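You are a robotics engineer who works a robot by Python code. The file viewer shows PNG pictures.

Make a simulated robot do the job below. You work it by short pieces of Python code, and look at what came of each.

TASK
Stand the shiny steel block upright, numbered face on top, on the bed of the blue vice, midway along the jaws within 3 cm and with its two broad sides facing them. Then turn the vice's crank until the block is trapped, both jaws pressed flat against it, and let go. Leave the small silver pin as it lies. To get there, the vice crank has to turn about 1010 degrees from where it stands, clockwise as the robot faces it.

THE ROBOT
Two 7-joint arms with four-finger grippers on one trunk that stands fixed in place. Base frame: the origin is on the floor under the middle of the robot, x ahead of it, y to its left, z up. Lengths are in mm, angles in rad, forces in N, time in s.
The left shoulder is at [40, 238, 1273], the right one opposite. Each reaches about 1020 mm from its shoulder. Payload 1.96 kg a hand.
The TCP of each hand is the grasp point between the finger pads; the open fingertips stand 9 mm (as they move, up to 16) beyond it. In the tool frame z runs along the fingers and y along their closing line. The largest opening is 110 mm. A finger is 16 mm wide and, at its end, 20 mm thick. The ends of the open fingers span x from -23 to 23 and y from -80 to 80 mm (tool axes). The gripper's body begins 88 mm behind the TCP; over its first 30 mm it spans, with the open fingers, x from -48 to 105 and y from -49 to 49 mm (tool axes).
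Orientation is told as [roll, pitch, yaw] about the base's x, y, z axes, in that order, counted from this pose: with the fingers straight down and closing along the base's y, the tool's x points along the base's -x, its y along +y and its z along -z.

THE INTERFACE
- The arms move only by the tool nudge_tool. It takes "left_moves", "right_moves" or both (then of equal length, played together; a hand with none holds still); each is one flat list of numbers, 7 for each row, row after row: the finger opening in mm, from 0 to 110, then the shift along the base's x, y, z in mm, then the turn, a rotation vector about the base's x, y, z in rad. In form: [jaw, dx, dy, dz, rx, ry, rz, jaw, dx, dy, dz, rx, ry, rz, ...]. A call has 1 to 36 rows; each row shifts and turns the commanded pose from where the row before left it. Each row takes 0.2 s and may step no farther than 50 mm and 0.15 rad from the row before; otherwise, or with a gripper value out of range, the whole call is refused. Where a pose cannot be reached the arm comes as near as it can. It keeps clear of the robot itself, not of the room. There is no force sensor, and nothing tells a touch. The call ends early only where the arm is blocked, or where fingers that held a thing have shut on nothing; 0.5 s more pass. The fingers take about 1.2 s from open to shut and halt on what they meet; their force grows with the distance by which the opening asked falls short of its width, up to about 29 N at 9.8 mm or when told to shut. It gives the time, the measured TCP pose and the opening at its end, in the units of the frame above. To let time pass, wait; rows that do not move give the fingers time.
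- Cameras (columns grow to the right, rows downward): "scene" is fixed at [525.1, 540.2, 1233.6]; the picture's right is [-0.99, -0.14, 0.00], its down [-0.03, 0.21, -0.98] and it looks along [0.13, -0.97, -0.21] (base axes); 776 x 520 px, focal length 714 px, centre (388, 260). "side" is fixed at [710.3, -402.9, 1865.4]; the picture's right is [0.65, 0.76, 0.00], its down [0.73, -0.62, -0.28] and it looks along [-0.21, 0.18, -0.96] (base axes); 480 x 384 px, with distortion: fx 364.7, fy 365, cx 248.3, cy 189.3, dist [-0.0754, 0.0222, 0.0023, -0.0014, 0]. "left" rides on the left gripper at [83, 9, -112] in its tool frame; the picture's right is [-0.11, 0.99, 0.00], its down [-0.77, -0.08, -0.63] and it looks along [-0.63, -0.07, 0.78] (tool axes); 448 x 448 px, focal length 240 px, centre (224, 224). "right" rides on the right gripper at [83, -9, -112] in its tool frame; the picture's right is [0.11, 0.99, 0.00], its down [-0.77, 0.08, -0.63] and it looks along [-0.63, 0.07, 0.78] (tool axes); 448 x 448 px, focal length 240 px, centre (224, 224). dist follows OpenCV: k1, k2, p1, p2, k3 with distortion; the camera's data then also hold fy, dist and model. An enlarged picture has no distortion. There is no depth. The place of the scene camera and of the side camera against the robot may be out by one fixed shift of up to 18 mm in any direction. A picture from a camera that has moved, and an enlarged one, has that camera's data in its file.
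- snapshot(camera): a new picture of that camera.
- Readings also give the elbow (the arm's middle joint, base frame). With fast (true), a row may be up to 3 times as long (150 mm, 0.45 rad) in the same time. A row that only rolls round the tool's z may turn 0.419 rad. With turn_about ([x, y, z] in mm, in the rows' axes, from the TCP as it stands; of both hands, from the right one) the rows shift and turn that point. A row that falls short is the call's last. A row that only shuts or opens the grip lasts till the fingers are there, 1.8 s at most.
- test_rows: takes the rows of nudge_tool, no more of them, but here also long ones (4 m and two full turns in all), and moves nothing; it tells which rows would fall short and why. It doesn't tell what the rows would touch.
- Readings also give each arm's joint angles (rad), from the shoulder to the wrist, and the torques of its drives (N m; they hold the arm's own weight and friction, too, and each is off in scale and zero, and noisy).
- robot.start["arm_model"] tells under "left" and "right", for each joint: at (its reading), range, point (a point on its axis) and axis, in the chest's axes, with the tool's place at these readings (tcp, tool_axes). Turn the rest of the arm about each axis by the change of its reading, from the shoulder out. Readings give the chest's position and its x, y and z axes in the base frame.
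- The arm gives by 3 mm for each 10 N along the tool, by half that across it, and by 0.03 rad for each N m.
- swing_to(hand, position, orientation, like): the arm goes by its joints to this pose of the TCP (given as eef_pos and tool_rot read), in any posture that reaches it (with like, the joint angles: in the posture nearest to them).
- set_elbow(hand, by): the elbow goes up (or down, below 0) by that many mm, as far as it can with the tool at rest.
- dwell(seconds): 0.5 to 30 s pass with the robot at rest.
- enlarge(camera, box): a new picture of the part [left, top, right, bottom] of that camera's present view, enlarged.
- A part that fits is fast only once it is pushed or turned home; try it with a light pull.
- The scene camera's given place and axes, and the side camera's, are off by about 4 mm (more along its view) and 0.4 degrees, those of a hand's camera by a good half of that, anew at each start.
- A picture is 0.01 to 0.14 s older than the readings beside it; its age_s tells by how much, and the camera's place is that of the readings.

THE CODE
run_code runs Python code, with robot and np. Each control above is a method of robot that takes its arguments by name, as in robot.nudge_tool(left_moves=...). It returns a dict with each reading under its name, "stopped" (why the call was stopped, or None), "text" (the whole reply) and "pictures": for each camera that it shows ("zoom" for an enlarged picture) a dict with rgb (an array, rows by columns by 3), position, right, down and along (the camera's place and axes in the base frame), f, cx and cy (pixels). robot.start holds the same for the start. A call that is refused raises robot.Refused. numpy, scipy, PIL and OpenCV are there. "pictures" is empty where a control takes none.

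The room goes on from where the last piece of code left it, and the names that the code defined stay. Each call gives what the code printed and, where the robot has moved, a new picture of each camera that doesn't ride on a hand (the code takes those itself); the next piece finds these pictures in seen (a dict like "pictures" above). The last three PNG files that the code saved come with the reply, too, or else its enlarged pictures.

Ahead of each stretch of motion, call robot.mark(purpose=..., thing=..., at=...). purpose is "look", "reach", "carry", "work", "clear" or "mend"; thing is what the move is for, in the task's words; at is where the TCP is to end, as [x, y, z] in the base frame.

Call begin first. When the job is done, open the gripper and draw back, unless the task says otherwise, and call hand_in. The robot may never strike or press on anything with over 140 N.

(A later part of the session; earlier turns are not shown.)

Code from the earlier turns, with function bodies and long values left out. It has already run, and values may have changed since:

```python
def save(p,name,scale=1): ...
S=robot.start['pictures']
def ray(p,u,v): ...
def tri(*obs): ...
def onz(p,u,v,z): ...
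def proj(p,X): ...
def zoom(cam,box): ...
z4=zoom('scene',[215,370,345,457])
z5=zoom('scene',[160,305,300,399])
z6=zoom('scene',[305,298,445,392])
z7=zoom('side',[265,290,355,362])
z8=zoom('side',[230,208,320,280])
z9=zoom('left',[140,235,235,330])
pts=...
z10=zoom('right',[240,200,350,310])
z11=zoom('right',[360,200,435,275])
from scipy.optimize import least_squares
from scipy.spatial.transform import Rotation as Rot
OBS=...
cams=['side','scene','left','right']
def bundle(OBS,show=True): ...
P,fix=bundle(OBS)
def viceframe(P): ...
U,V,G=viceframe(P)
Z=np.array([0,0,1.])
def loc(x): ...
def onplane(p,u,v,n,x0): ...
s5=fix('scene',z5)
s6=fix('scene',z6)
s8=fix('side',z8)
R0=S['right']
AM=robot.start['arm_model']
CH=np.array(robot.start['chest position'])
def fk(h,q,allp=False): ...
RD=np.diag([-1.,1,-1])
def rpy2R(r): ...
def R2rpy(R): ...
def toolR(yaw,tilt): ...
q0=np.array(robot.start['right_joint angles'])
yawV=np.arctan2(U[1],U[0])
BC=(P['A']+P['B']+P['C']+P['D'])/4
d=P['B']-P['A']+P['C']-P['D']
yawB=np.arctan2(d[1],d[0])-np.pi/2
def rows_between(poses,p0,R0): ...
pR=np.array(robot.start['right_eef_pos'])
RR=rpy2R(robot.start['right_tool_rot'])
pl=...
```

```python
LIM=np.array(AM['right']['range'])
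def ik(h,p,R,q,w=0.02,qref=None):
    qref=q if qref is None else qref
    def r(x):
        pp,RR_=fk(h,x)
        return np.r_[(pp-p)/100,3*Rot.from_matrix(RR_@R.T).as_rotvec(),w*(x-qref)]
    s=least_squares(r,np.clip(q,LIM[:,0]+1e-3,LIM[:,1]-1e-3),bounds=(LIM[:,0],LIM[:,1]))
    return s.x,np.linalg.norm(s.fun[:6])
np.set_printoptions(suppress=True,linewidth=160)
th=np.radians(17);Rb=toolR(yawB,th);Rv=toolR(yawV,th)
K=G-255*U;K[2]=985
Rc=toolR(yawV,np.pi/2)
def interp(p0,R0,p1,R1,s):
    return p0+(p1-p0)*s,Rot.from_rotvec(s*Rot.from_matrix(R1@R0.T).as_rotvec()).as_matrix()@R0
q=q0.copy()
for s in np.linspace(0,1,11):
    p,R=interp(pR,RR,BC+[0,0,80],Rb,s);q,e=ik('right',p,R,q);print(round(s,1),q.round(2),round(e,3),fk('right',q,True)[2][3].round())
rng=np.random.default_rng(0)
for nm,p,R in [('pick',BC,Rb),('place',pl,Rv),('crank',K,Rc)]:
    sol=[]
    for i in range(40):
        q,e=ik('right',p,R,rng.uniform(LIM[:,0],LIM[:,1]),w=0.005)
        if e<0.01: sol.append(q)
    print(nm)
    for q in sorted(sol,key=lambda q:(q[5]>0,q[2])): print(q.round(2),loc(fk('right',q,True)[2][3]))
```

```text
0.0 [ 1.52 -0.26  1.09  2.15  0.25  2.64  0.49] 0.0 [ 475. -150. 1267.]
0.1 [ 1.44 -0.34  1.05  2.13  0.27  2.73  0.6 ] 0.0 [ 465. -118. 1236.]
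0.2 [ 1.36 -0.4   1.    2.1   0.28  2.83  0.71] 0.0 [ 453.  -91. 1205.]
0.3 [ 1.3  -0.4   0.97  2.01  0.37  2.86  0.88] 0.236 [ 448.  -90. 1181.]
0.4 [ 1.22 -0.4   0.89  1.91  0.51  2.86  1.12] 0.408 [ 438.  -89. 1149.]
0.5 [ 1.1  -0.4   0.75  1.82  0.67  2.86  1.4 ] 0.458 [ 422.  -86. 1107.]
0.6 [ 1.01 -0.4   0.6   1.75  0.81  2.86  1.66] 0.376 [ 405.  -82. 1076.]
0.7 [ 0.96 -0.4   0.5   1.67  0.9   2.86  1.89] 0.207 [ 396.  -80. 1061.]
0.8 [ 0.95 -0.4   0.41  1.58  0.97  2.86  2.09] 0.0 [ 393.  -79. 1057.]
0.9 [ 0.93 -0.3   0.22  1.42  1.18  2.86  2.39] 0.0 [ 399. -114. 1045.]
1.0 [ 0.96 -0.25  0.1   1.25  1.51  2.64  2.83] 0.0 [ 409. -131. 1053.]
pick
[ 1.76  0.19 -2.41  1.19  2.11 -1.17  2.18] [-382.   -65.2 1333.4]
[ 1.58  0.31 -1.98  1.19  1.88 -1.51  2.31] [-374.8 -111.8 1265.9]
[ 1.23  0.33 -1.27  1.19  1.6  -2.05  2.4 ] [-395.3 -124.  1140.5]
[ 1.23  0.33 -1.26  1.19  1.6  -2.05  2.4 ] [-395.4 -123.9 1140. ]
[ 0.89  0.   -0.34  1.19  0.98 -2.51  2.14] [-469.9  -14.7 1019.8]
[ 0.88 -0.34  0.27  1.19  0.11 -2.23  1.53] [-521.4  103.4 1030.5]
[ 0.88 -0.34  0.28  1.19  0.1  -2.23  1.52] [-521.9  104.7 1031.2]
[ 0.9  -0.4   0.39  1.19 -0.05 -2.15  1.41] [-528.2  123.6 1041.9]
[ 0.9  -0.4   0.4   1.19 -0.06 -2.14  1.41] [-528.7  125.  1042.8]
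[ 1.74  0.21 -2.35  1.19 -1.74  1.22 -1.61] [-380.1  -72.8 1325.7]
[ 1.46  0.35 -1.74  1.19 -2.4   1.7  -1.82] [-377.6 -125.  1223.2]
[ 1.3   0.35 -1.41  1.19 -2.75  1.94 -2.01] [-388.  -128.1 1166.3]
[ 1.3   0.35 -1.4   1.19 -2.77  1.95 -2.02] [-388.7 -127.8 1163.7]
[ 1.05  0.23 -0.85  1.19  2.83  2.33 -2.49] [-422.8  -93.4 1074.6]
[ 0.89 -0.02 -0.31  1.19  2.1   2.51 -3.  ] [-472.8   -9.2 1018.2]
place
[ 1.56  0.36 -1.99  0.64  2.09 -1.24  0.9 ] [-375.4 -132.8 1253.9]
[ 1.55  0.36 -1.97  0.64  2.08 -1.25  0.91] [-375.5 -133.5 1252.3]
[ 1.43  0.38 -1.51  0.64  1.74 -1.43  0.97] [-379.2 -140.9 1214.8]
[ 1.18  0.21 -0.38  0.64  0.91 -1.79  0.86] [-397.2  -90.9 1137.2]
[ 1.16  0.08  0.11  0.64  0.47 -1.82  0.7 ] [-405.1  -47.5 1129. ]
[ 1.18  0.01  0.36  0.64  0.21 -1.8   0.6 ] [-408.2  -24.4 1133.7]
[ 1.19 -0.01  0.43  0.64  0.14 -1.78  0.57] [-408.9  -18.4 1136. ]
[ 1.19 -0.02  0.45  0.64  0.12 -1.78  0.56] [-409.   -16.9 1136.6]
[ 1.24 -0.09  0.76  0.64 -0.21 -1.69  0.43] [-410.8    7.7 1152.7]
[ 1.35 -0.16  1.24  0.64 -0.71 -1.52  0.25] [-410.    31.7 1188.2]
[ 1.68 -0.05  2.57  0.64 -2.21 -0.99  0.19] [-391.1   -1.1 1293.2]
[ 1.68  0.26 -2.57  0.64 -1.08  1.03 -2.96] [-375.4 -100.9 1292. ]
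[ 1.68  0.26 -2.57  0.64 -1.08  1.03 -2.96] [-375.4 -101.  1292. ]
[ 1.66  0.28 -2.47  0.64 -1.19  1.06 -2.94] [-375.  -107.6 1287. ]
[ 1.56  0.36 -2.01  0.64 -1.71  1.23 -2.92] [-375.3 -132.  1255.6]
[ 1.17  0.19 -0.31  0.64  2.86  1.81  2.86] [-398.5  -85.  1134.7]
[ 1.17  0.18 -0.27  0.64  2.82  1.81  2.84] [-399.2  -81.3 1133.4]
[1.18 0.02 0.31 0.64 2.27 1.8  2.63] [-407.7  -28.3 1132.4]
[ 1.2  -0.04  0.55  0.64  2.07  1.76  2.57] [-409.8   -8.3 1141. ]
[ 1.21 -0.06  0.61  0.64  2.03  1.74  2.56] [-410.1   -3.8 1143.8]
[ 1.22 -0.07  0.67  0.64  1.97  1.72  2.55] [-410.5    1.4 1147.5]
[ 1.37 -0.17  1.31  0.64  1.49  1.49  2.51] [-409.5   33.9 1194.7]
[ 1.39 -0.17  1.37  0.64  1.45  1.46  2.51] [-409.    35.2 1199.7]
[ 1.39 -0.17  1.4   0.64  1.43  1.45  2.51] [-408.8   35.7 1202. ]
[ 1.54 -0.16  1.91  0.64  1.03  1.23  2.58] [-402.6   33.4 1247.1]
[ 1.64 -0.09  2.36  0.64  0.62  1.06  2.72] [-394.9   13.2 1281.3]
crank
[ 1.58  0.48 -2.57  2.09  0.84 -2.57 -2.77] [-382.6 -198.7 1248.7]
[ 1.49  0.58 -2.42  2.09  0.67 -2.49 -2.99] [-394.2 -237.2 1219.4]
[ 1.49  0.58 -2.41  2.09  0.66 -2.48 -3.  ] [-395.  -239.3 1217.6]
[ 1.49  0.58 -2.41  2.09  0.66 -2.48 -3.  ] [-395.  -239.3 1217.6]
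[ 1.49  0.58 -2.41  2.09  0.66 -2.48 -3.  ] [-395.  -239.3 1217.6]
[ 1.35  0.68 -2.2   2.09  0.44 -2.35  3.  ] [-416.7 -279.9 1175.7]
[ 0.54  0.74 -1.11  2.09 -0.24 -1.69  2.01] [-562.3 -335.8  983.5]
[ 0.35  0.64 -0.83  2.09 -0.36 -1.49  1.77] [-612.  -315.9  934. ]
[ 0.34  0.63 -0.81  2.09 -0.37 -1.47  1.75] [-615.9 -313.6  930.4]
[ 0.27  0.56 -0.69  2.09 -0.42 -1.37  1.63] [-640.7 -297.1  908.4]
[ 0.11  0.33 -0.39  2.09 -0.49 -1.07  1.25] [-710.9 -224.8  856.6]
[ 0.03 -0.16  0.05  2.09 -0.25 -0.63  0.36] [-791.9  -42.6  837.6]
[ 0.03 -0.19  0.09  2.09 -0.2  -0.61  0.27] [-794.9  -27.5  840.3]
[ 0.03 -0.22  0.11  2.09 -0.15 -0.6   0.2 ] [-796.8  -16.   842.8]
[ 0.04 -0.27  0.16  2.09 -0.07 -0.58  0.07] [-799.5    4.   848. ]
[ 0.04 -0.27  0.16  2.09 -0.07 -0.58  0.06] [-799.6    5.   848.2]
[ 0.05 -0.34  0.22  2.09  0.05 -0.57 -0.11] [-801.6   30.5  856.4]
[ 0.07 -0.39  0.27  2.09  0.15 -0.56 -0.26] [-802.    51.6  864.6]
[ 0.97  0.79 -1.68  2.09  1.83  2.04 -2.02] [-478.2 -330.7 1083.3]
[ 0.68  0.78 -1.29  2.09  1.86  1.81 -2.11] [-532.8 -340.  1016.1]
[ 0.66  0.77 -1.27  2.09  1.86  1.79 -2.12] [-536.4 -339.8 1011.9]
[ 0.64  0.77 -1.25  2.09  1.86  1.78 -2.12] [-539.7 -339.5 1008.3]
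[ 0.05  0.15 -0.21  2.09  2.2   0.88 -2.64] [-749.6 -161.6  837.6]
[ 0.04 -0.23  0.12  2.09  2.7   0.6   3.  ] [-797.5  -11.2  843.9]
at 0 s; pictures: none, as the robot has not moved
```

```python
FL=np.diag([-1.,-1,1])
def bez(cp,s):
    cp=[np.array(c,float) for c in cp]
    while len(cp)>1: cp=[a+(b-a)*s for a,b in zip(cp[:-1],cp[1:])]
    return cp[0]
th=np.radians(16)
AX=G-255*U;AX[2]=930
def knob(a): return AX+55*(np.cos(a)*Z-np.sin(a)*V)
def test(poses,p,R,h='right'):
    r=robot.test_rows(**{h+'_moves':rows_between(poses,p,R)});return r['text']
for flip in (0,1):
    F=FL if flip else np.eye(3)
    Rb=toolR(yawB,th)@F;Rv=toolR(yawV,th)@F;Rc=toolR(yawV,np.pi/2)@F
    pre=BC-60*Rb[:,2]
    for c in ([600,-400,1170],[660,-430,1180],[680,-330,1180]):
        poses=[(80,bez([pR,c,pre],s),interp(pR,RR,pre,Rb,s)[1]) for s in np.linspace(0,1,11)[1:]]
        poses+=[(80,BC,Rb),(80,BC+[0,0,90],Rb),(80,pl+[0,0,50],Rv),(80,pl,Rv),(80,pl+[0,0,60],Rv),(80,knob(0)+[0,0,80],Rc),(80,knob(0),Rc)]
        poses+=[(80,knob(a),Rc) for a in np.radians(np.arange(60,1081,60))]
        print(flip,c,test(poses,pR,RR))
    q=q0.copy()
    for j,p,R in poses[:23]:
        q,e=ik('right',p,R,q);print(q.round(2),round(e,3),fk('right',q,True)[2][3].round())
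```

```text
0 [600, -400, 1170] right hand would fall short: row 6, 7, 8, 9, 10, 11, 12, 13, 16, 17, 18, 19, 20, 21, 22, 23, 24, 25, 26, 27, 28, 29, 30, 31, 32, 33, 34, 35 (row 6: the arm would meet the robot's body; short by 27.0 mm and 0.035 rad; another posture of the arm reaches the last pose)
0 [660, -430, 1180] right hand would fall short: row 11, 17, 18, 19, 20, 21, 22, 23, 24, 25, 26, 27, 28, 29, 30, 31, 32, 33, 34, 35 (row 11: joint 7 at its end (1 is at the shoulder); short by 19.0 mm and 0.0 rad; another posture of the arm reaches the last pose)
0 [680, -330, 1180] right hand would fall short: row 5, 6, 7, 8, 9, 10, 11, 12, 13, 16, 17, 18, 19, 20, 21, 22, 23, 24, 25, 26, 27, 28, 29, 30, 31, 32, 33, 34, 35 (row 5: the arm would meet the robot's body; short by 30.0 mm and 0.035 rad; another posture of the arm reaches the last pose)
[ 1.47 -0.33  1.05  2.06  0.24  2.75  0.63] 0.0 [ 467. -120. 1249.]
[ 1.42 -0.38  1.    1.97  0.25  2.86  0.77] 0.0 [ 458.  -99. 1228.]
[ 1.38 -0.4   0.96  1.86  0.36  2.86  1.01] 0.096 [ 453.  -90. 1212.]
[ 1.31 -0.4   0.9   1.75  0.49  2.86  1.24] 0.197 [ 449.  -89. 1188.]
[ 1.23 -0.4   0.79  1.66  0.63  2.86  1.48] 0.216 [ 441.  -87. 1159.]
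[ 1.15 -0.4   0.67  1.59  0.76  2.86  1.71] 0.156 [ 430.  -84. 1129.]
[ 1.08 -0.4   0.56  1.53  0.87  2.86  1.92] 0.036 [ 419.  -81. 1104.]
[ 1.01 -0.36  0.4   1.45  1.02  2.86  2.17] 0.0 [ 410.  -94. 1077.]
[ 0.94 -0.28  0.19  1.36  1.24  2.86  2.45] 0.0 [ 405. -123. 1050.]
[ 0.91 -0.26  0.07  1.27  1.54  2.64  2.86] 0.0 [ 399. -127. 1038.]
[ 0.91 -0.4   0.42  1.22  1.58  2.19  3.  ] 0.09 [ 383.  -77. 1043.]
[ 1.02 -0.4   0.38  1.24  1.39  2.42  2.83] 0.0 [ 406.  -76. 1083.]
[ 1.28 -0.06  0.63  0.65  1.93  1.85  2.5 ] 0.001 [ 471. -229. 1172.]
[ 1.24 -0.06  0.66  0.6   1.98  1.73  2.57] 0.0 [ 467. -233. 1153.]
[ 1.29 -0.06  0.63  0.66  1.92  1.87  2.48] 0.0 [ 473. -229. 1177.]
[ 0.14 -0.18  0.05  2.24  2.57  0.91  2.95] 0.0 [ 132. -162.  846.]
[ 0.04 -0.23  0.12  2.09  2.7   0.6   3.  ] 0.0 [  88. -139.  844.]
[-0.01 -0.15  0.19  2.07  2.85  0.53  3.  ] 0.0 [  69. -177.  835.]
[-0.03 -0.21  0.22  1.96  2.86  0.38  3.  ] 0.136 [  60. -154.  839.]
[-0.02 -0.3   0.22  1.85  2.86  0.23  3.  ] 0.079 [  64. -116.  848.]
[ 0.01 -0.38  0.19  1.86  2.81  0.24  2.97] 0.0 [ 75. -79. 861.]
[ 0.04 -0.39  0.16  1.99  2.76  0.42  2.9 ] 0.0 [ 87. -74. 864.]
[ 0.04 -0.29  0.17  2.09  2.8   0.58  2.87] 0.0 [  91. -118.  850.]
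1 [600, -400, 1170] right hand would fall short: row 6, 7, 8, 9, 10, 11, 12, 13, 16, 17, 18, 19, 20, 21, 22, 23, 24, 25, 26, 27, 28, 29, 30, 31, 32, 33, 34, 35 (row 6: the arm would meet the robot's body; short by 45.0 mm and 0.227 rad; another posture of the arm reaches the last pose)
1 [660, -430, 1180] right hand would fall short: row 21 (row 21: the arm would meet the robot's body; short by 54.0 mm and 0.0 rad; another posture of the arm reaches the last pose)
1 [680, -330, 1180] right hand would fall short: row 5, 6, 7, 8, 9, 10, 11, 12, 13, 16, 17, 18, 19, 20, 21, 22, 23, 24, 25, 26, 27, 28, 29, 30, 31, 32, 33, 34, 35 (row 5: the arm would meet the robot's body; short by 42.0 mm and 0.209 rad; another posture of the arm reaches the last pose)
[ 1.49 -0.35  1.07  2.04  0.31  2.64  0.44] 0.0 [ 465. -113. 1255.]
[ 1.43 -0.4   1.02  1.93  0.33  2.71  0.32] 0.0 [ 456.  -91. 1233.]
[ 1.35 -0.4   0.92  1.81  0.29  2.86  0.09] 0.08 [ 452.  -89. 1204.]
[ 1.3  -0.4   0.86  1.69  0.41  2.86  0.01] 0.172 [ 447.  -88. 1183.]
[ 1.23 -0.4   0.76  1.59  0.53  2.86 -0.07] 0.189 [ 440.  -86. 1158.]
[ 1.16 -0.4   0.65  1.51  0.66  2.86 -0.16] 0.137 [ 431.  -83. 1133.]
[ 1.1  -0.4   0.54  1.46  0.78  2.86 -0.26] 0.03 [ 421.  -81. 1110.]
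[ 1.03 -0.37  0.4   1.4   0.96  2.84 -0.32] 0.0 [ 413.  -91. 1084.]
[ 0.96 -0.31  0.24  1.33  1.23  2.77 -0.33] 0.0 [ 405. -109. 1058.]
[ 0.92 -0.3   0.15  1.27  1.51  2.57 -0.27] 0.0 [ 396. -112. 1042.]
[ 0.87 -0.27  0.17  1.18  1.72  2.33 -0.06] 0.0 [ 388. -124. 1024.]
[ 1.   -0.35  0.28  1.24  1.42  2.52 -0.33] 0.0 [ 409.  -96. 1073.]
[ 1.27 -0.05  0.56  0.65  1.99  1.87 -0.63] 0.001 [ 471. -235. 1168.]
[ 1.23 -0.04  0.59  0.6   2.04  1.75 -0.56] 0.0 [ 466. -238. 1150.]
[ 1.28 -0.05  0.55  0.66  1.98  1.9  -0.65] 0.0 [ 472. -235. 1173.]
[ 0.14 -0.16  0.04  2.24  2.56  0.92 -0.16] 0.0 [ 132. -169.  845.]
[ 0.03 -0.18  0.08  2.09  2.61  0.62 -0.02] 0.0 [  86. -160.  839.]
[-0.02 -0.08  0.13  2.07  2.71  0.55  0.04] 0.0 [  65. -205.  832.]
[-0.05 -0.12  0.16  1.94  2.74  0.35  0.11] 0.0 [  50. -192.  833.]
[-0.03 -0.24  0.17  1.84  2.69  0.22  0.1 ] 0.0 [  59. -139.  842.]
[-0.   -0.34  0.15  1.86  2.62  0.27  0.04] 0.0 [ 72. -95. 855.]
[ 0.03 -0.33  0.09  1.99  2.59  0.46 -0.04] 0.0 [  84. -100.  855.]
[ 0.03 -0.21  0.1   2.09  2.65  0.61 -0.08] 0.0 [  86. -150.  841.]
at 0 s; pictures: scene, side
```

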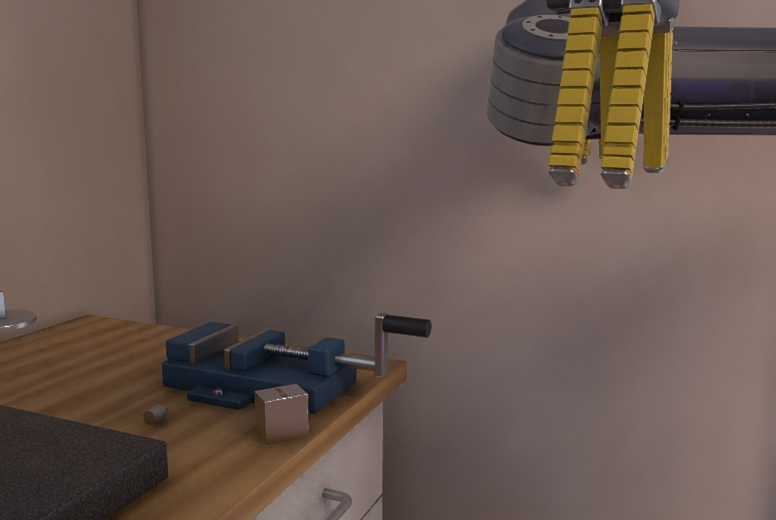

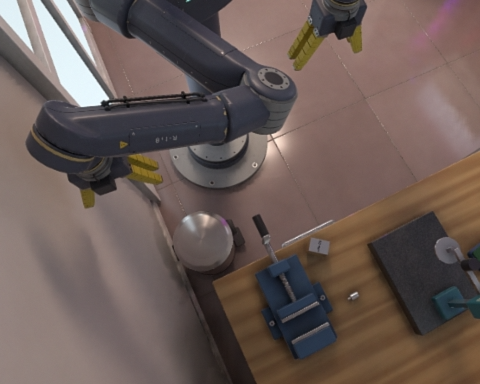

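```python
def sample(path,vmax=42.,wmax=0.135,ramp=3,nmin=2):
    # path(s)->(jaw,p,R); rows with a soft start and end
    ss=np.linspace(0,1,401);ps=[path(s) for s in ss]
    c=[max(np.linalg.norm(b[1]-a[1])/vmax,Rot.from_matrix(b[2]@a[2].T).magnitude()/wmax,1e-9) for a,b in zip(ps[:-1],ps[1:])]
    L=np.r_[0,np.cumsum(c)];n=nmin
    while True:
        w=np.array([min(1,(i+1)/(ramp+.5),(n-i)/(ramp+.5)) for i in range(n)])
        if w.sum()>=L[-1]: break
        n+=1
    return [path(s) for s in np.interp(np.cumsum(w)/w.sum()*L[-1],L,ss)]
th=np.radians(15)
Rb=toolR(yawB,th)@FL;Rv=toolR(yawV,th)@FL;Rc=toolR(yawV,np.pi/2)@FL
Ub=np.array([np.cos(yawB),np.sin(yawB),0]);Vb=np.cross(Z,Ub)
grasp=BC-1.6*Ub-3.1*Z
pre=grasp-55*Rb[:,2]
y0=robot.start['right_tool_rot'][2]
def path1(s):
    R=Rot.from_rotvec(-Vb*th*s).as_matrix()@rpy2R([0,0,y0+(yawB+np.pi-y0)*s])
    return 110-36*min(1,s*2.2),bez([pR,[610,-455,1180],[735,-330,1110],pre],s),R
poses1=sample(path1)
print(len(poses1),np.abs(poses1[-1][2]-Rb).max())
print(test(poses1+[(74,grasp,Rb),(74,grasp+[0,0,80],Rb),(74,pl+[0,0,50],Rv),(74,pl,Rv)],pR,RR))
for j,p,R in poses1: print(round(j),loc(p),loc(p+R@[110,0,-130]),loc(p+R@[0,0,-228]))
```

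```text
22 2.220446049250313e-16
every row is in reach
109 [-407.3 -232.4 1185. ] [-517.4 -225.2 1314.7] [-408.  -231.9 1413. ]
107 [-389.8 -227.2 1184.2] [-501.  -227.7 1313.2] [-391.9 -225.6 1412.2]
103 [-364.7 -218.4 1182.4] [-476.2 -230.5 1310.6] [-368.9 -215.2 1410.3]
99 [-337.2 -206.9 1179.3] [-447.2 -232.2 1306.8] [-343.8 -201.7 1407.1]
95 [-311.6 -194.  1175.2] [-418.3 -232.  1302.3] [-320.5 -186.9 1402.9]
91 [-287.8 -179.8 1170.1] [-389.4 -229.8 1297.2] [-299.2 -170.8 1397.6]
87 [-265.9 -164.3 1163.9] [-360.8 -225.4 1291.4] [-279.7 -153.5 1391.2]
83 [-246.  -147.7 1156.7] [-332.6 -218.6 1285.1] [-262.2 -135.  1383.8]
79 [-227.9 -130.1 1148.6] [-305.  -209.4 1278.1] [-246.5 -115.4 1375.3]
74 [-211.8 -111.4 1139.4] [-278.1 -197.6 1270.4] [-232.8  -94.9 1365.8]
74 [-197.5  -91.8 1129.2] [-252.2 -183.2 1262.1] [-220.9  -73.5 1355.2]
74 [-185.3  -71.4 1118. ] [-227.6 -166.2 1253. ] [-211.1  -51.2 1343.6]
74 [-174.9  -50.3 1105.8] [-204.5 -146.5 1243.2] [-203.1  -28.1 1331. ]
74 [-166.6  -28.4 1092.6] [-183.2 -124.1 1232.5] [-197.1   -4.4 1317.3]
74 [-160.1   -6.  1078.4] [-163.9  -99.2 1220.9] [-193.1   19.9 1302.5]
74 [-155.7   17.  1063.2] [-146.8  -71.8 1208.2] [-191.    44.7 1286.7]
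74 [-153.2   40.4 1047. ] [-132.3  -42.1 1194.5] [-190.9   70.  1269.9]
74 [-152.8   64.2 1029.8] [-120.6  -10.3 1179.6] [-192.8   95.7 1252.1]
74 [-154.3   88.3 1011.7] [-111.9   23.5 1163.3] [-196.7  121.6 1233.2]
74 [-157.2  109.2  995.3] [-106.9   53.8 1148.3] [-201.6  144.1 1216.2]
74 [-159.9  123.1  984. ] [-105.    74.7 1137.8] [-205.7  159.1 1204.5]
74 [-161.6  130.1  978.3] [-104.5   85.3 1132.3] [-208.   166.6 1198.5]
at 0 s; pictures: scene, side
```

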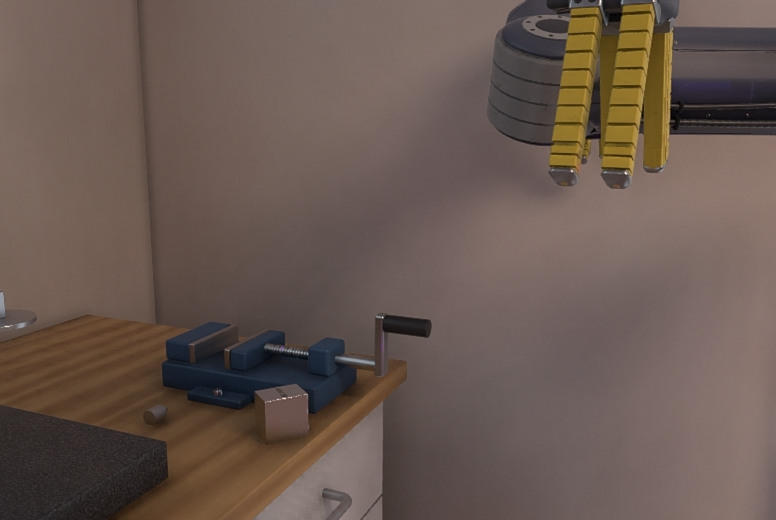

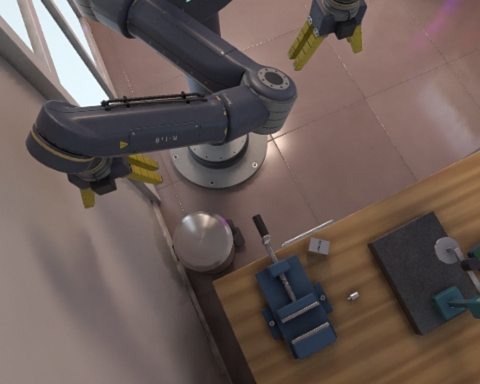

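```python
cmd=[110,pR.copy(),RR.copy()]
def state(r):
    return np.array(r['right_eef_pos']),rpy2R(r['right_tool_rot'])
def go(poses,quiet=False):
    global cmd,last
    last=r=robot.nudge_tool(right_moves=rows_between(poses,cmd[1],cmd[2]))
    cmd=list(poses[-1]);p,R=state(r)
    if r['stopped'] or not quiet:
        print('stopped',r['stopped'],'t',r['clock'],'loc',loc(p),'err',(p-cmd[1]).round(1),Rot.from_matrix(R@cmd[2].T).as_rotvec().round(3),'w',r['right_gripper_width'])
        print(' q',r['right_joint angles'],'tau',r['right_joint torques'],'elbow',loc(np.array(r['right_elbow'])))
    if r['stopped']: print(r['text'])
    return r
robot.mark(purpose='reach',thing='shiny steel block',at=grasp.tolist())
r=go(poses1)
h1=robot.snapshot(camera='right')['pictures']['right'];save(h1,'h1.png',2)
print([ (n,(2*proj(h1,P[n])).round()) for n in 'ABCD'])
```

```text
stopped None t 5.2 loc [-162.3  130.8  976.9] err [-0.5  0.9 -1.4] [-0.004 -0.     0.002] w 74.9
 q [0.92, -0.326, 0.202, 1.253, 1.518, 2.513, -0.255] tau [26.01, -5.31, -3.91, 8.26, -0.41, -0.34, -0.01] elbow [-510.1  102.8 1043.8]
[('A', array([509., 386.])), ('B', array([381., 374.])), ('C', array([385., 278.])), ('D', array([525., 293.]))]
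at 5 s; pictures: scene, side, h1.png
```

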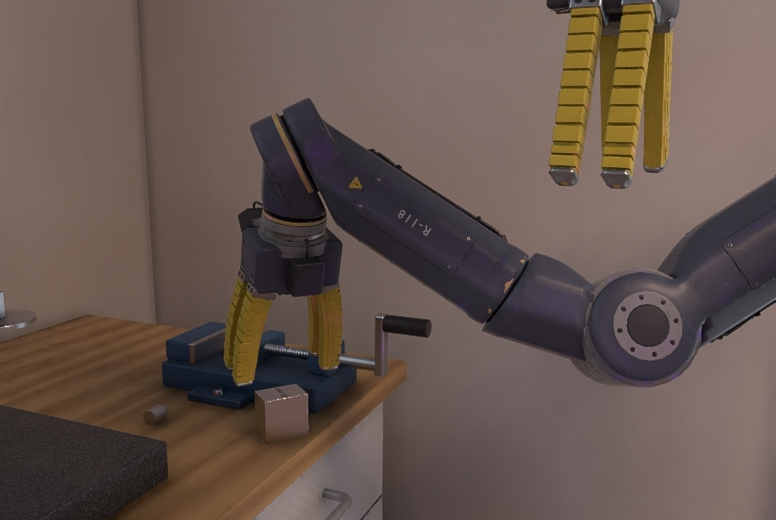

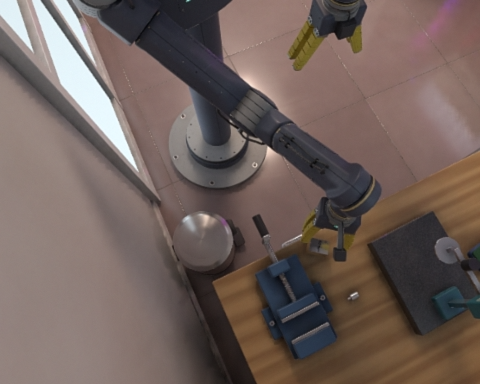

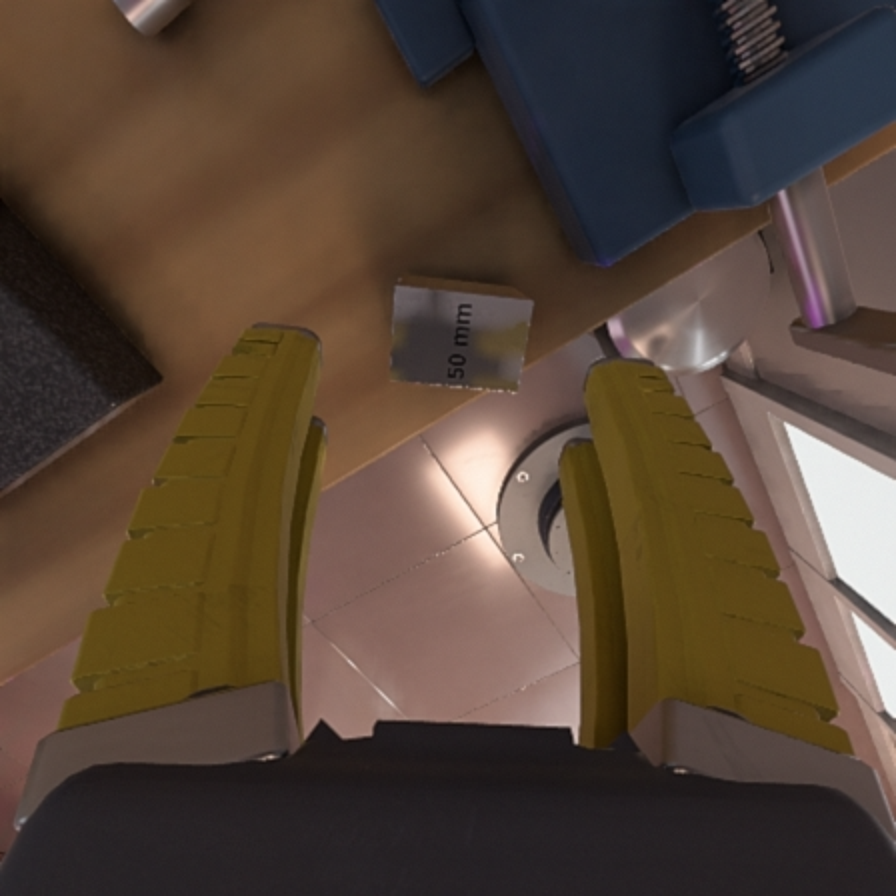

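```python
h2=zoom('right',[115,115,345,345]);save(h2,'h2.png',2)
h3=zoom('right',[186,122,276,212]);save(h3,'h3.png',2)
z13=zoom('scene',[200,300,380,420]);save(z13,'z13.png',2)
```

```text
at 5 s; pictures: h2.png, h3.png, z13.png
```

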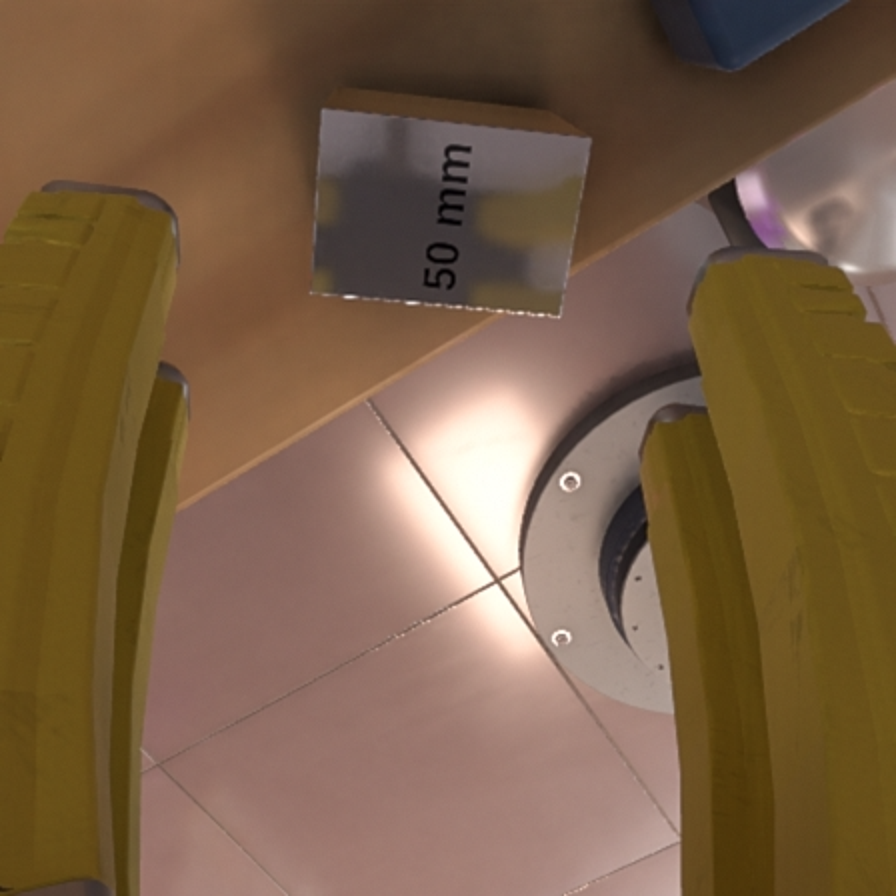

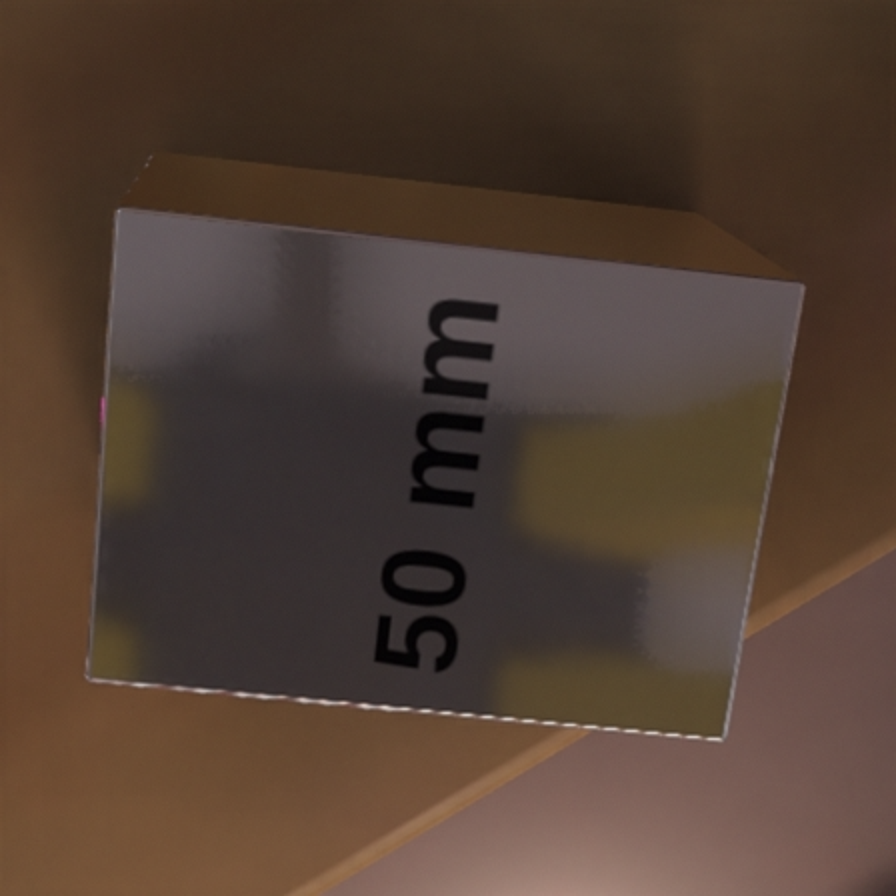

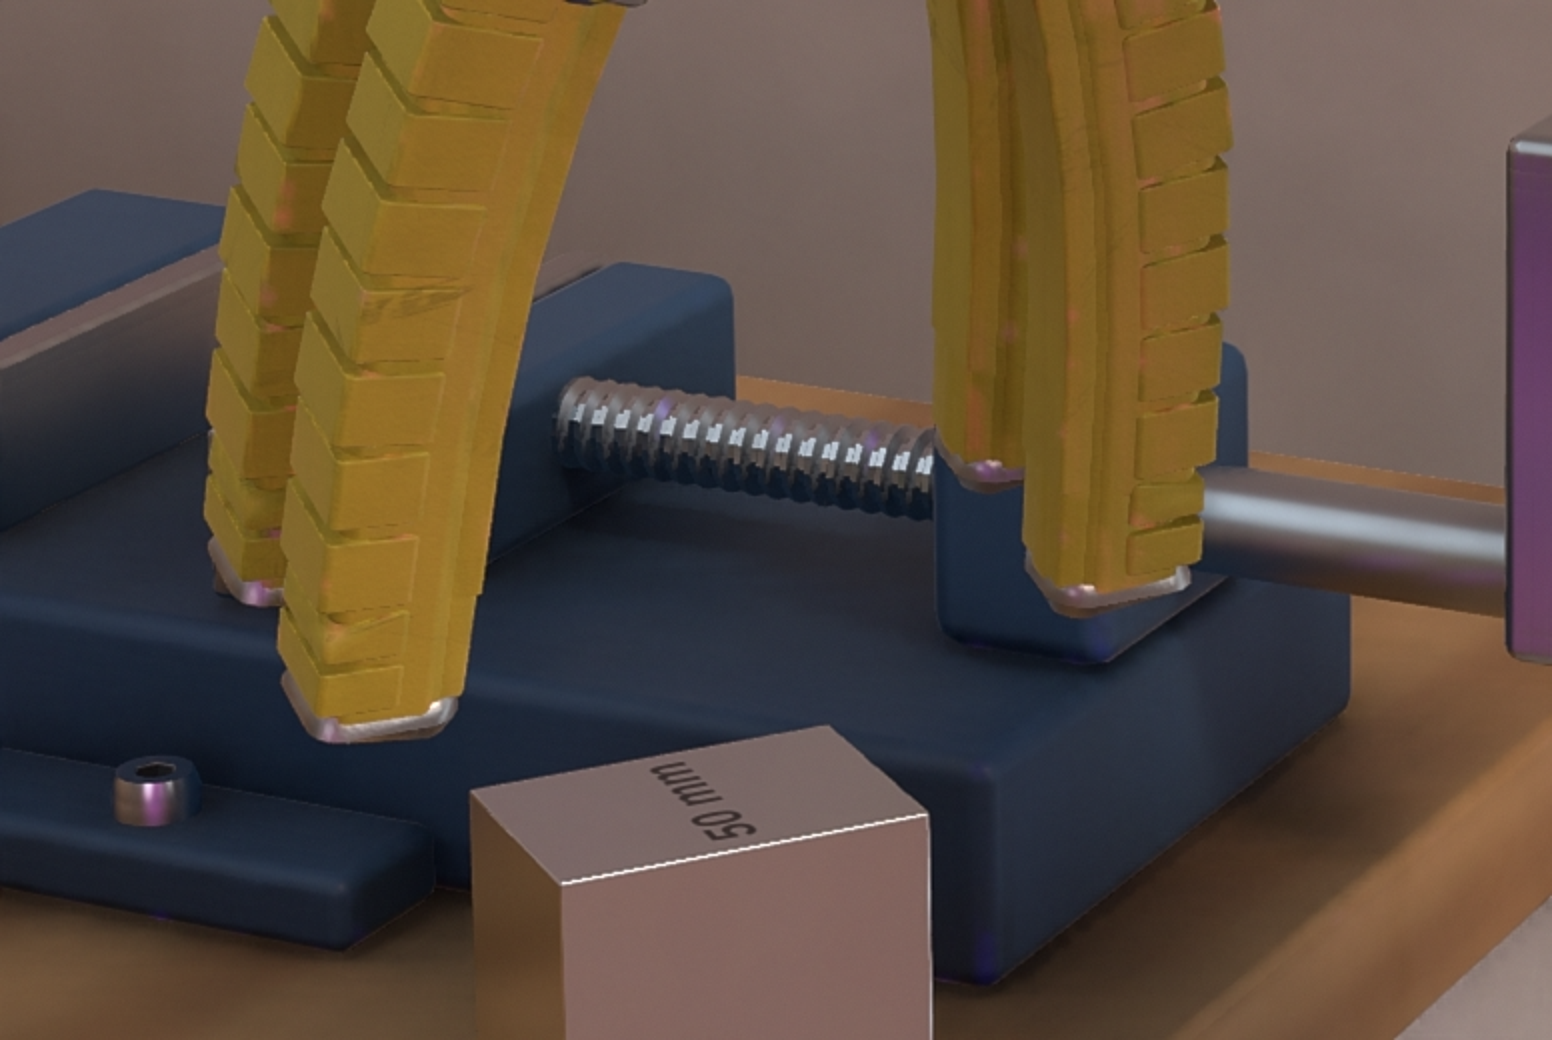

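```python
OBS+=[('A','right',h3,726/2,741/2),('B','right',h3,86/2,681/2),('C','right',h3,117/2,209/2),('D','right',h3,805/2,284/2),('Cb','right',h3,152/2,153/2)]
P,fix=bundle(OBS)
U,V,G=viceframe(P);yawV=np.arctan2(U[1],U[0]);print(G,np.degrees(yawV))
BC=(P['A']+P['B']+P['C']+P['D'])/4;d=P['B']-P['A']+P['C']-P['D'];yawB=np.arctan2(d[1],d[0])-np.pi/2
print(BC,np.degrees(yawB))
p,R=state(last);s13=fix('scene',z13)
for nm,u,v,x in [('L tip out',330,743,-21),('L tip in',440,737,-21),('L pad end',462,695,-23),('L pad start',481,594,-23),('R tip in',1075,617,-21),('R tip out',1180,593,-21),('R pad end',1058,585,-23)]:
    print(nm,(R.T@(onplane(s13,u/2,v/2,R[:,0],p+x*R[:,0])-p)).round(1))
hh=fix('right',h2)
for nm,u,v in [('L',160,193),('R',712,251)]:
    print(nm,(R.T@(onplane(hh,u/2,v/2,R[:,0],p+23*R[:,0])-p)).round(1))
```

```text
cost 10.104525530098897 shift [2.8 5.8 2. ]
side [0.9 0.7 1.1] [-0.13  0.14 -0.04]
scene [ 0.9 -0.6 -0.6] [ 0.34  0.15 -0.17]
left [-1.3 -0.4 -0.8] [ 0.02 -0.2   0.07]
right [-0.6 -0.4 -0.9] [0.03 0.06 0.06]
A [ 714.8 -181.3  929.7] [0.7 0.6 1.7]
B [ 754.2 -151.7  929.7] [0.8 0.6 1.8]
C [ 775.  -179.2  930. ] [0.8 0.6 1.8]
Cb [ 775.4 -179.   879.8] [0.8 0.6 1.9]
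D [ 735.3 -208.9  929.7] [0.7 0.6 1.8]
bolt [ 848.5 -256.9  897.7] [1.1 0.7 1.9]
boltR [ 810.7 -397.4  897.9] [1.2 0.8 2.1]
fixL [ 892.7 -292.9  941.5] [1.2 0.8 1.9]
fixR [ 867.2 -388.7  940.8] [1.2 0.8 1.9]
knob [ 587.5 -261.9  986.5] [0.7 0.9 1.9]
movL [ 847.6 -280.8  941.4] [1.1 0.7 1.9]
movR [ 821.9 -376.4  941.1] [1.1 0.8 1.9]
[ 857.35514036 -334.69542785  941.20738165] -15.011789261871003
[ 744.82291741 -180.27681613  929.80699897] -53.170634190679756
L tip out [-21.  -55.1  11.1]
L tip in [-21.  -41.5  13.3]
L pad end [-23.  -39.8   6.2]
L pad start [-23.  -38.2  -8. ]
R tip in [-21.   42.   13.2]
R tip out [-21.   56.7  12.6]
R pad end [-23.   38.1   6.3]
L [ 23.  -40.    7.7]
R [23.  38.   6.5]
at 5 s; pictures: none, as the robot has not moved
```

```python
Ub=np.array([np.cos(yawB),np.sin(yawB),0]);Vb=np.cross(Z,Ub)
Rb=toolR(yawB,th)@FL
grasp=BC+0.7*Ub-8.3*Z
c0=list(cmd)
def line(c0,j,p,R): return lambda s:(c0[0]+(j-c0[0])*s,)+interp(c0[1],c0[2],p,R,s)
robot.mark(purpose='reach',thing='shiny steel block',at=grasp.tolist())
poses=sample(line(c0,74,grasp,Rb),vmax=18,ramp=2)+[(0,grasp,Rb)]
r=go(poses)
h4=zoom('right',[115,115,345,345]);save(h4,'h4.png',2)
z14=zoom('scene',[200,335,380,455]);save(z14,'z14.png',2)
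```

```text
stopped None t 8.2 loc [-148.   120.4  921.1] err [ 0.4  0.7 -0.4] [-0.002  0.001  0.001] w 46.3
 q [0.859, -0.246, 0.124, 1.192, 1.756, 2.368, -0.063] tau [25.28, -5.34, -2.58, 6.61, -0.2, -0.2, 0.06] elbow [-505.1   70.7 1015.4]
at 8 s; pictures: scene, side, h4.png, z14.png
```

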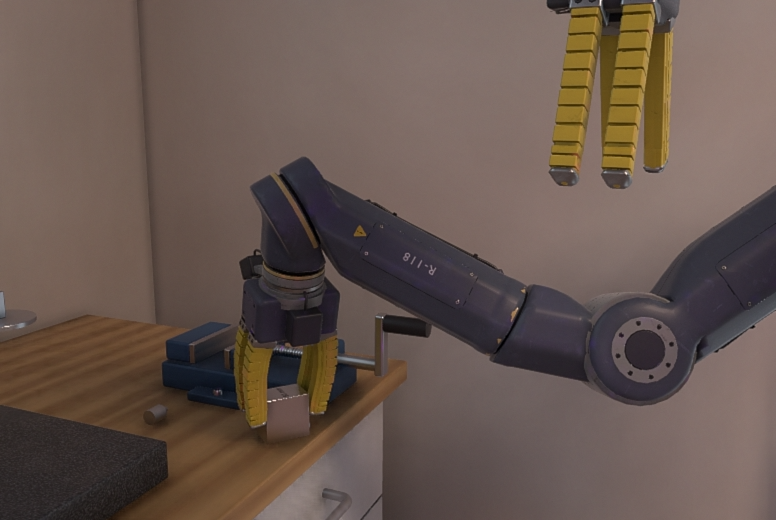

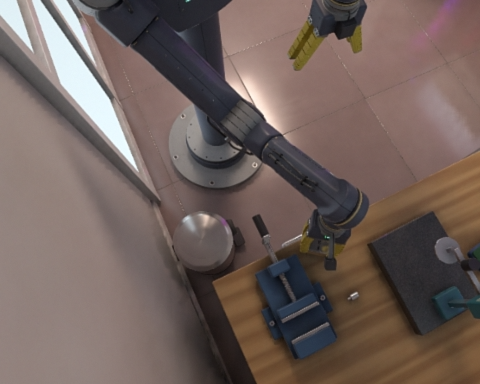

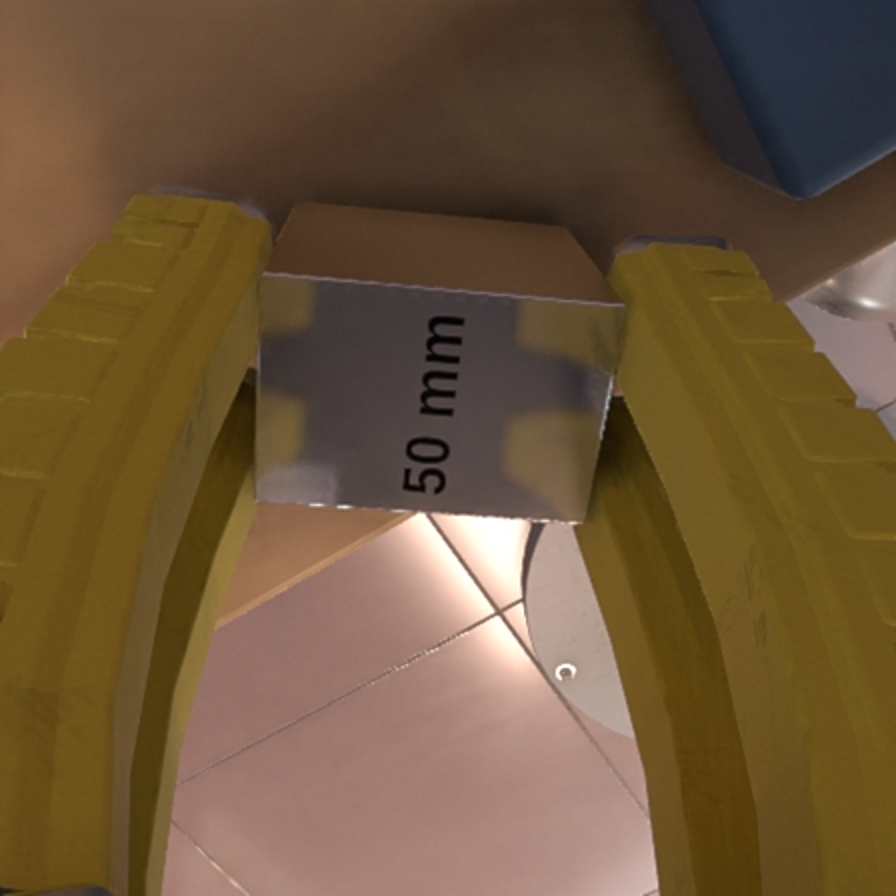

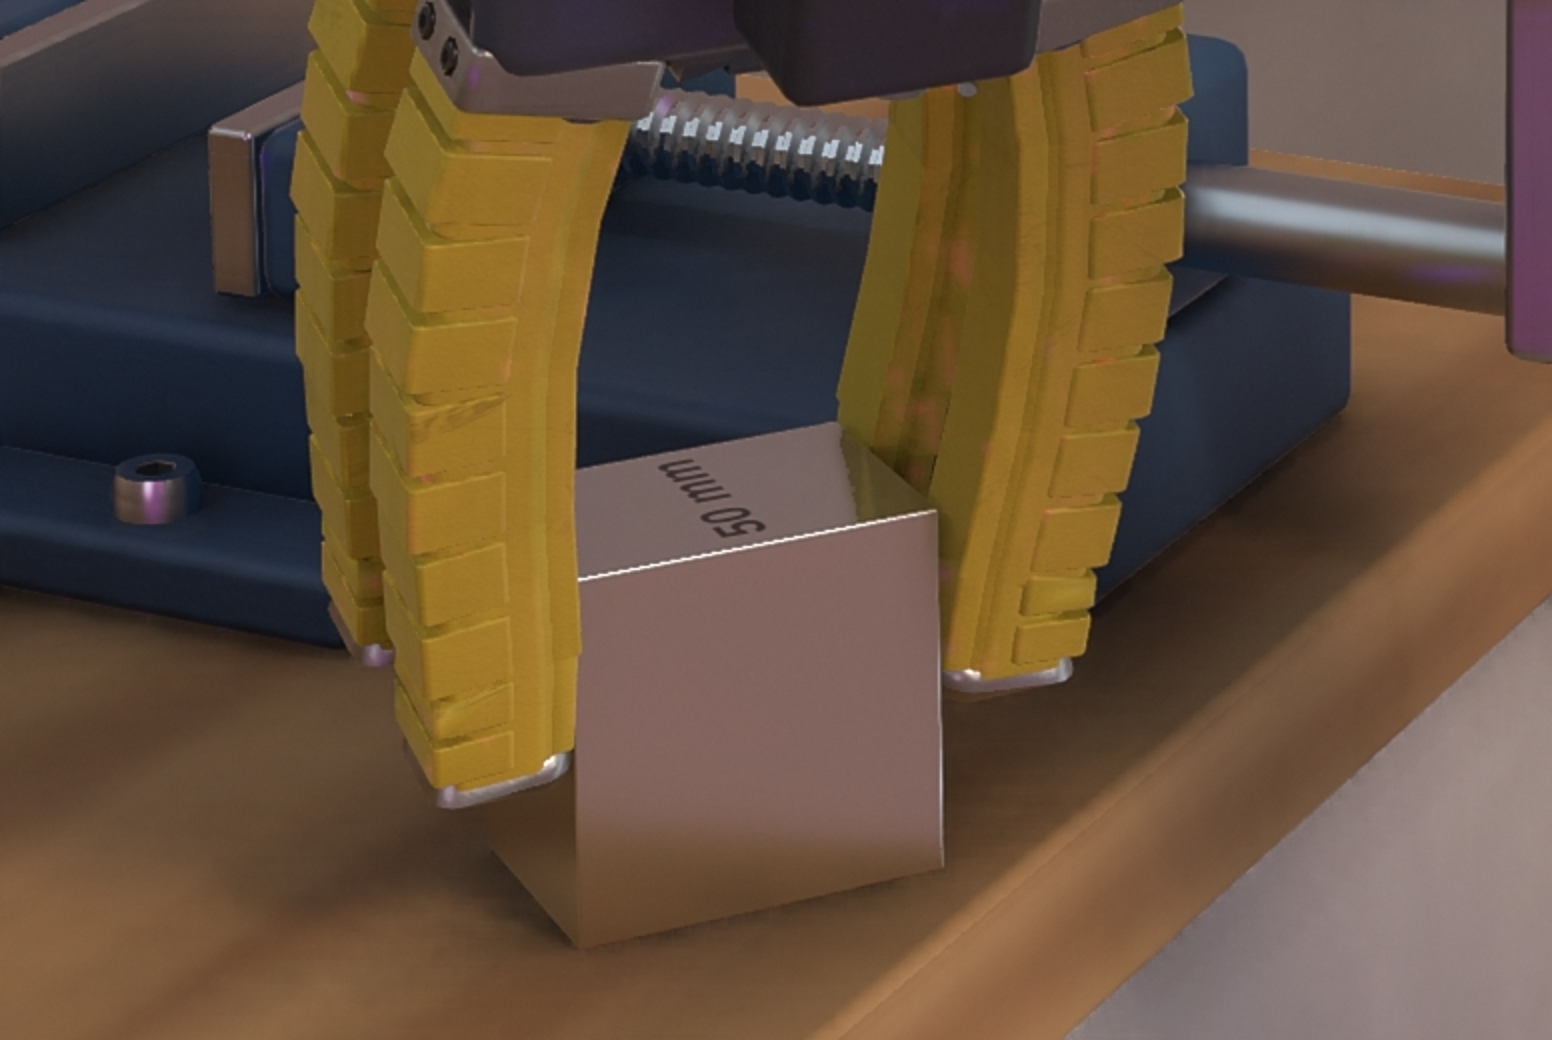

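```python
Rv=toolR(yawV,th)@FL
def W(u,v,z): x=G+u*U+v*V;x[2]=z;return x
above=W(1.8,0,998)
def path2(s): return 0,bez([grasp,grasp+115*Z,W(-65,52,1030),above],s),interp(grasp,Rb,above,Rv,s*s*(3-2*s))[1]
poses2=sample(path2,vmax=28,wmax=0.1)
print(test(poses2+[(0,W(1.8,0,955),Rv)],cmd[1],cmd[2]))
for j,p,R in poses2: print(loc(p-41.3*Z))
```

```text
every row is in reach
[-148.   119.5  887.5]
[-147.   118.6  902.2]
[-143.   115.4  923.5]
[-133.6  107.8  946. ]
[-120.1   96.9  961.9]
[-105.5   85.1  970.9]
[-89.3  72.1 975.7]
[-71.   57.5 976.8]
[-51.   41.6 974.6]
[-31.3  25.9 969.8]
[-14.6  12.8 963.9]
[ -3.6   4.2 959.2]
[  1.8  -0.  956.7]
at 8 s; pictures: scene, side
```

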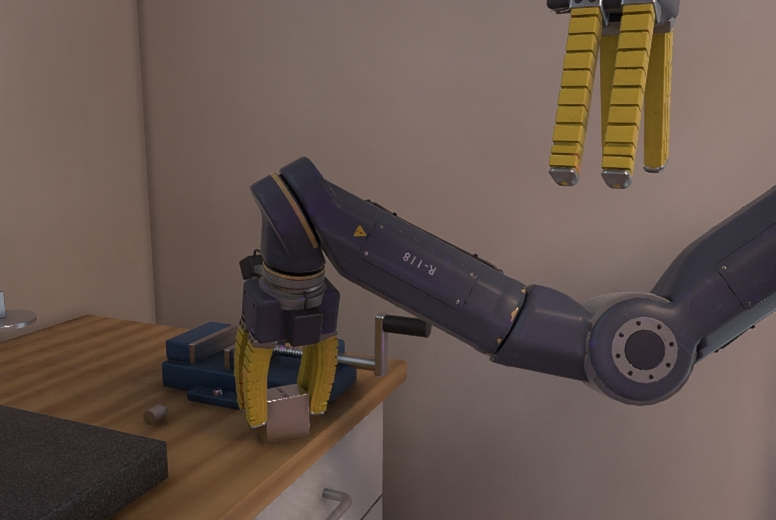

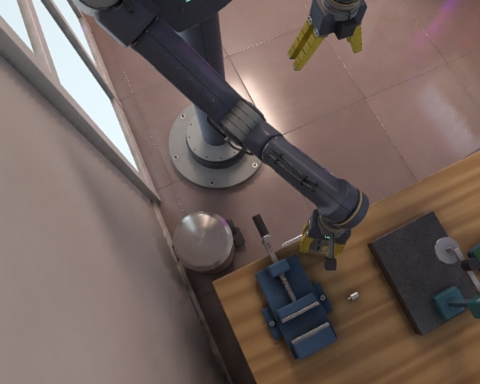

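```python
robot.mark(purpose='carry',thing='shiny steel block',at=W(1.8,0,956).tolist())
r=go(poses2)
h5=zoom('right',[115,75,345,305]);save(h5,'h5.png',2)
z15=zoom('scene',[140,260,320,380]);save(z15,'z15.png',2)
```

```text
stopped None t 11.4 loc [  2.2   1.  997.6] err [ 0.6  0.9 -0.4] [ 0.004 -0.007 -0.004] w 45.6
 q [1.236, 0.003, 0.375, 0.642, 2.155, 1.913, -0.585] tau [37.73, 2.2, -3.61, 11.97, -0.14, -0.55, 0.12] elbow [-396.8  -20.1 1152.5]
at 11 s; pictures: scene, side, h5.png, z15.png
```

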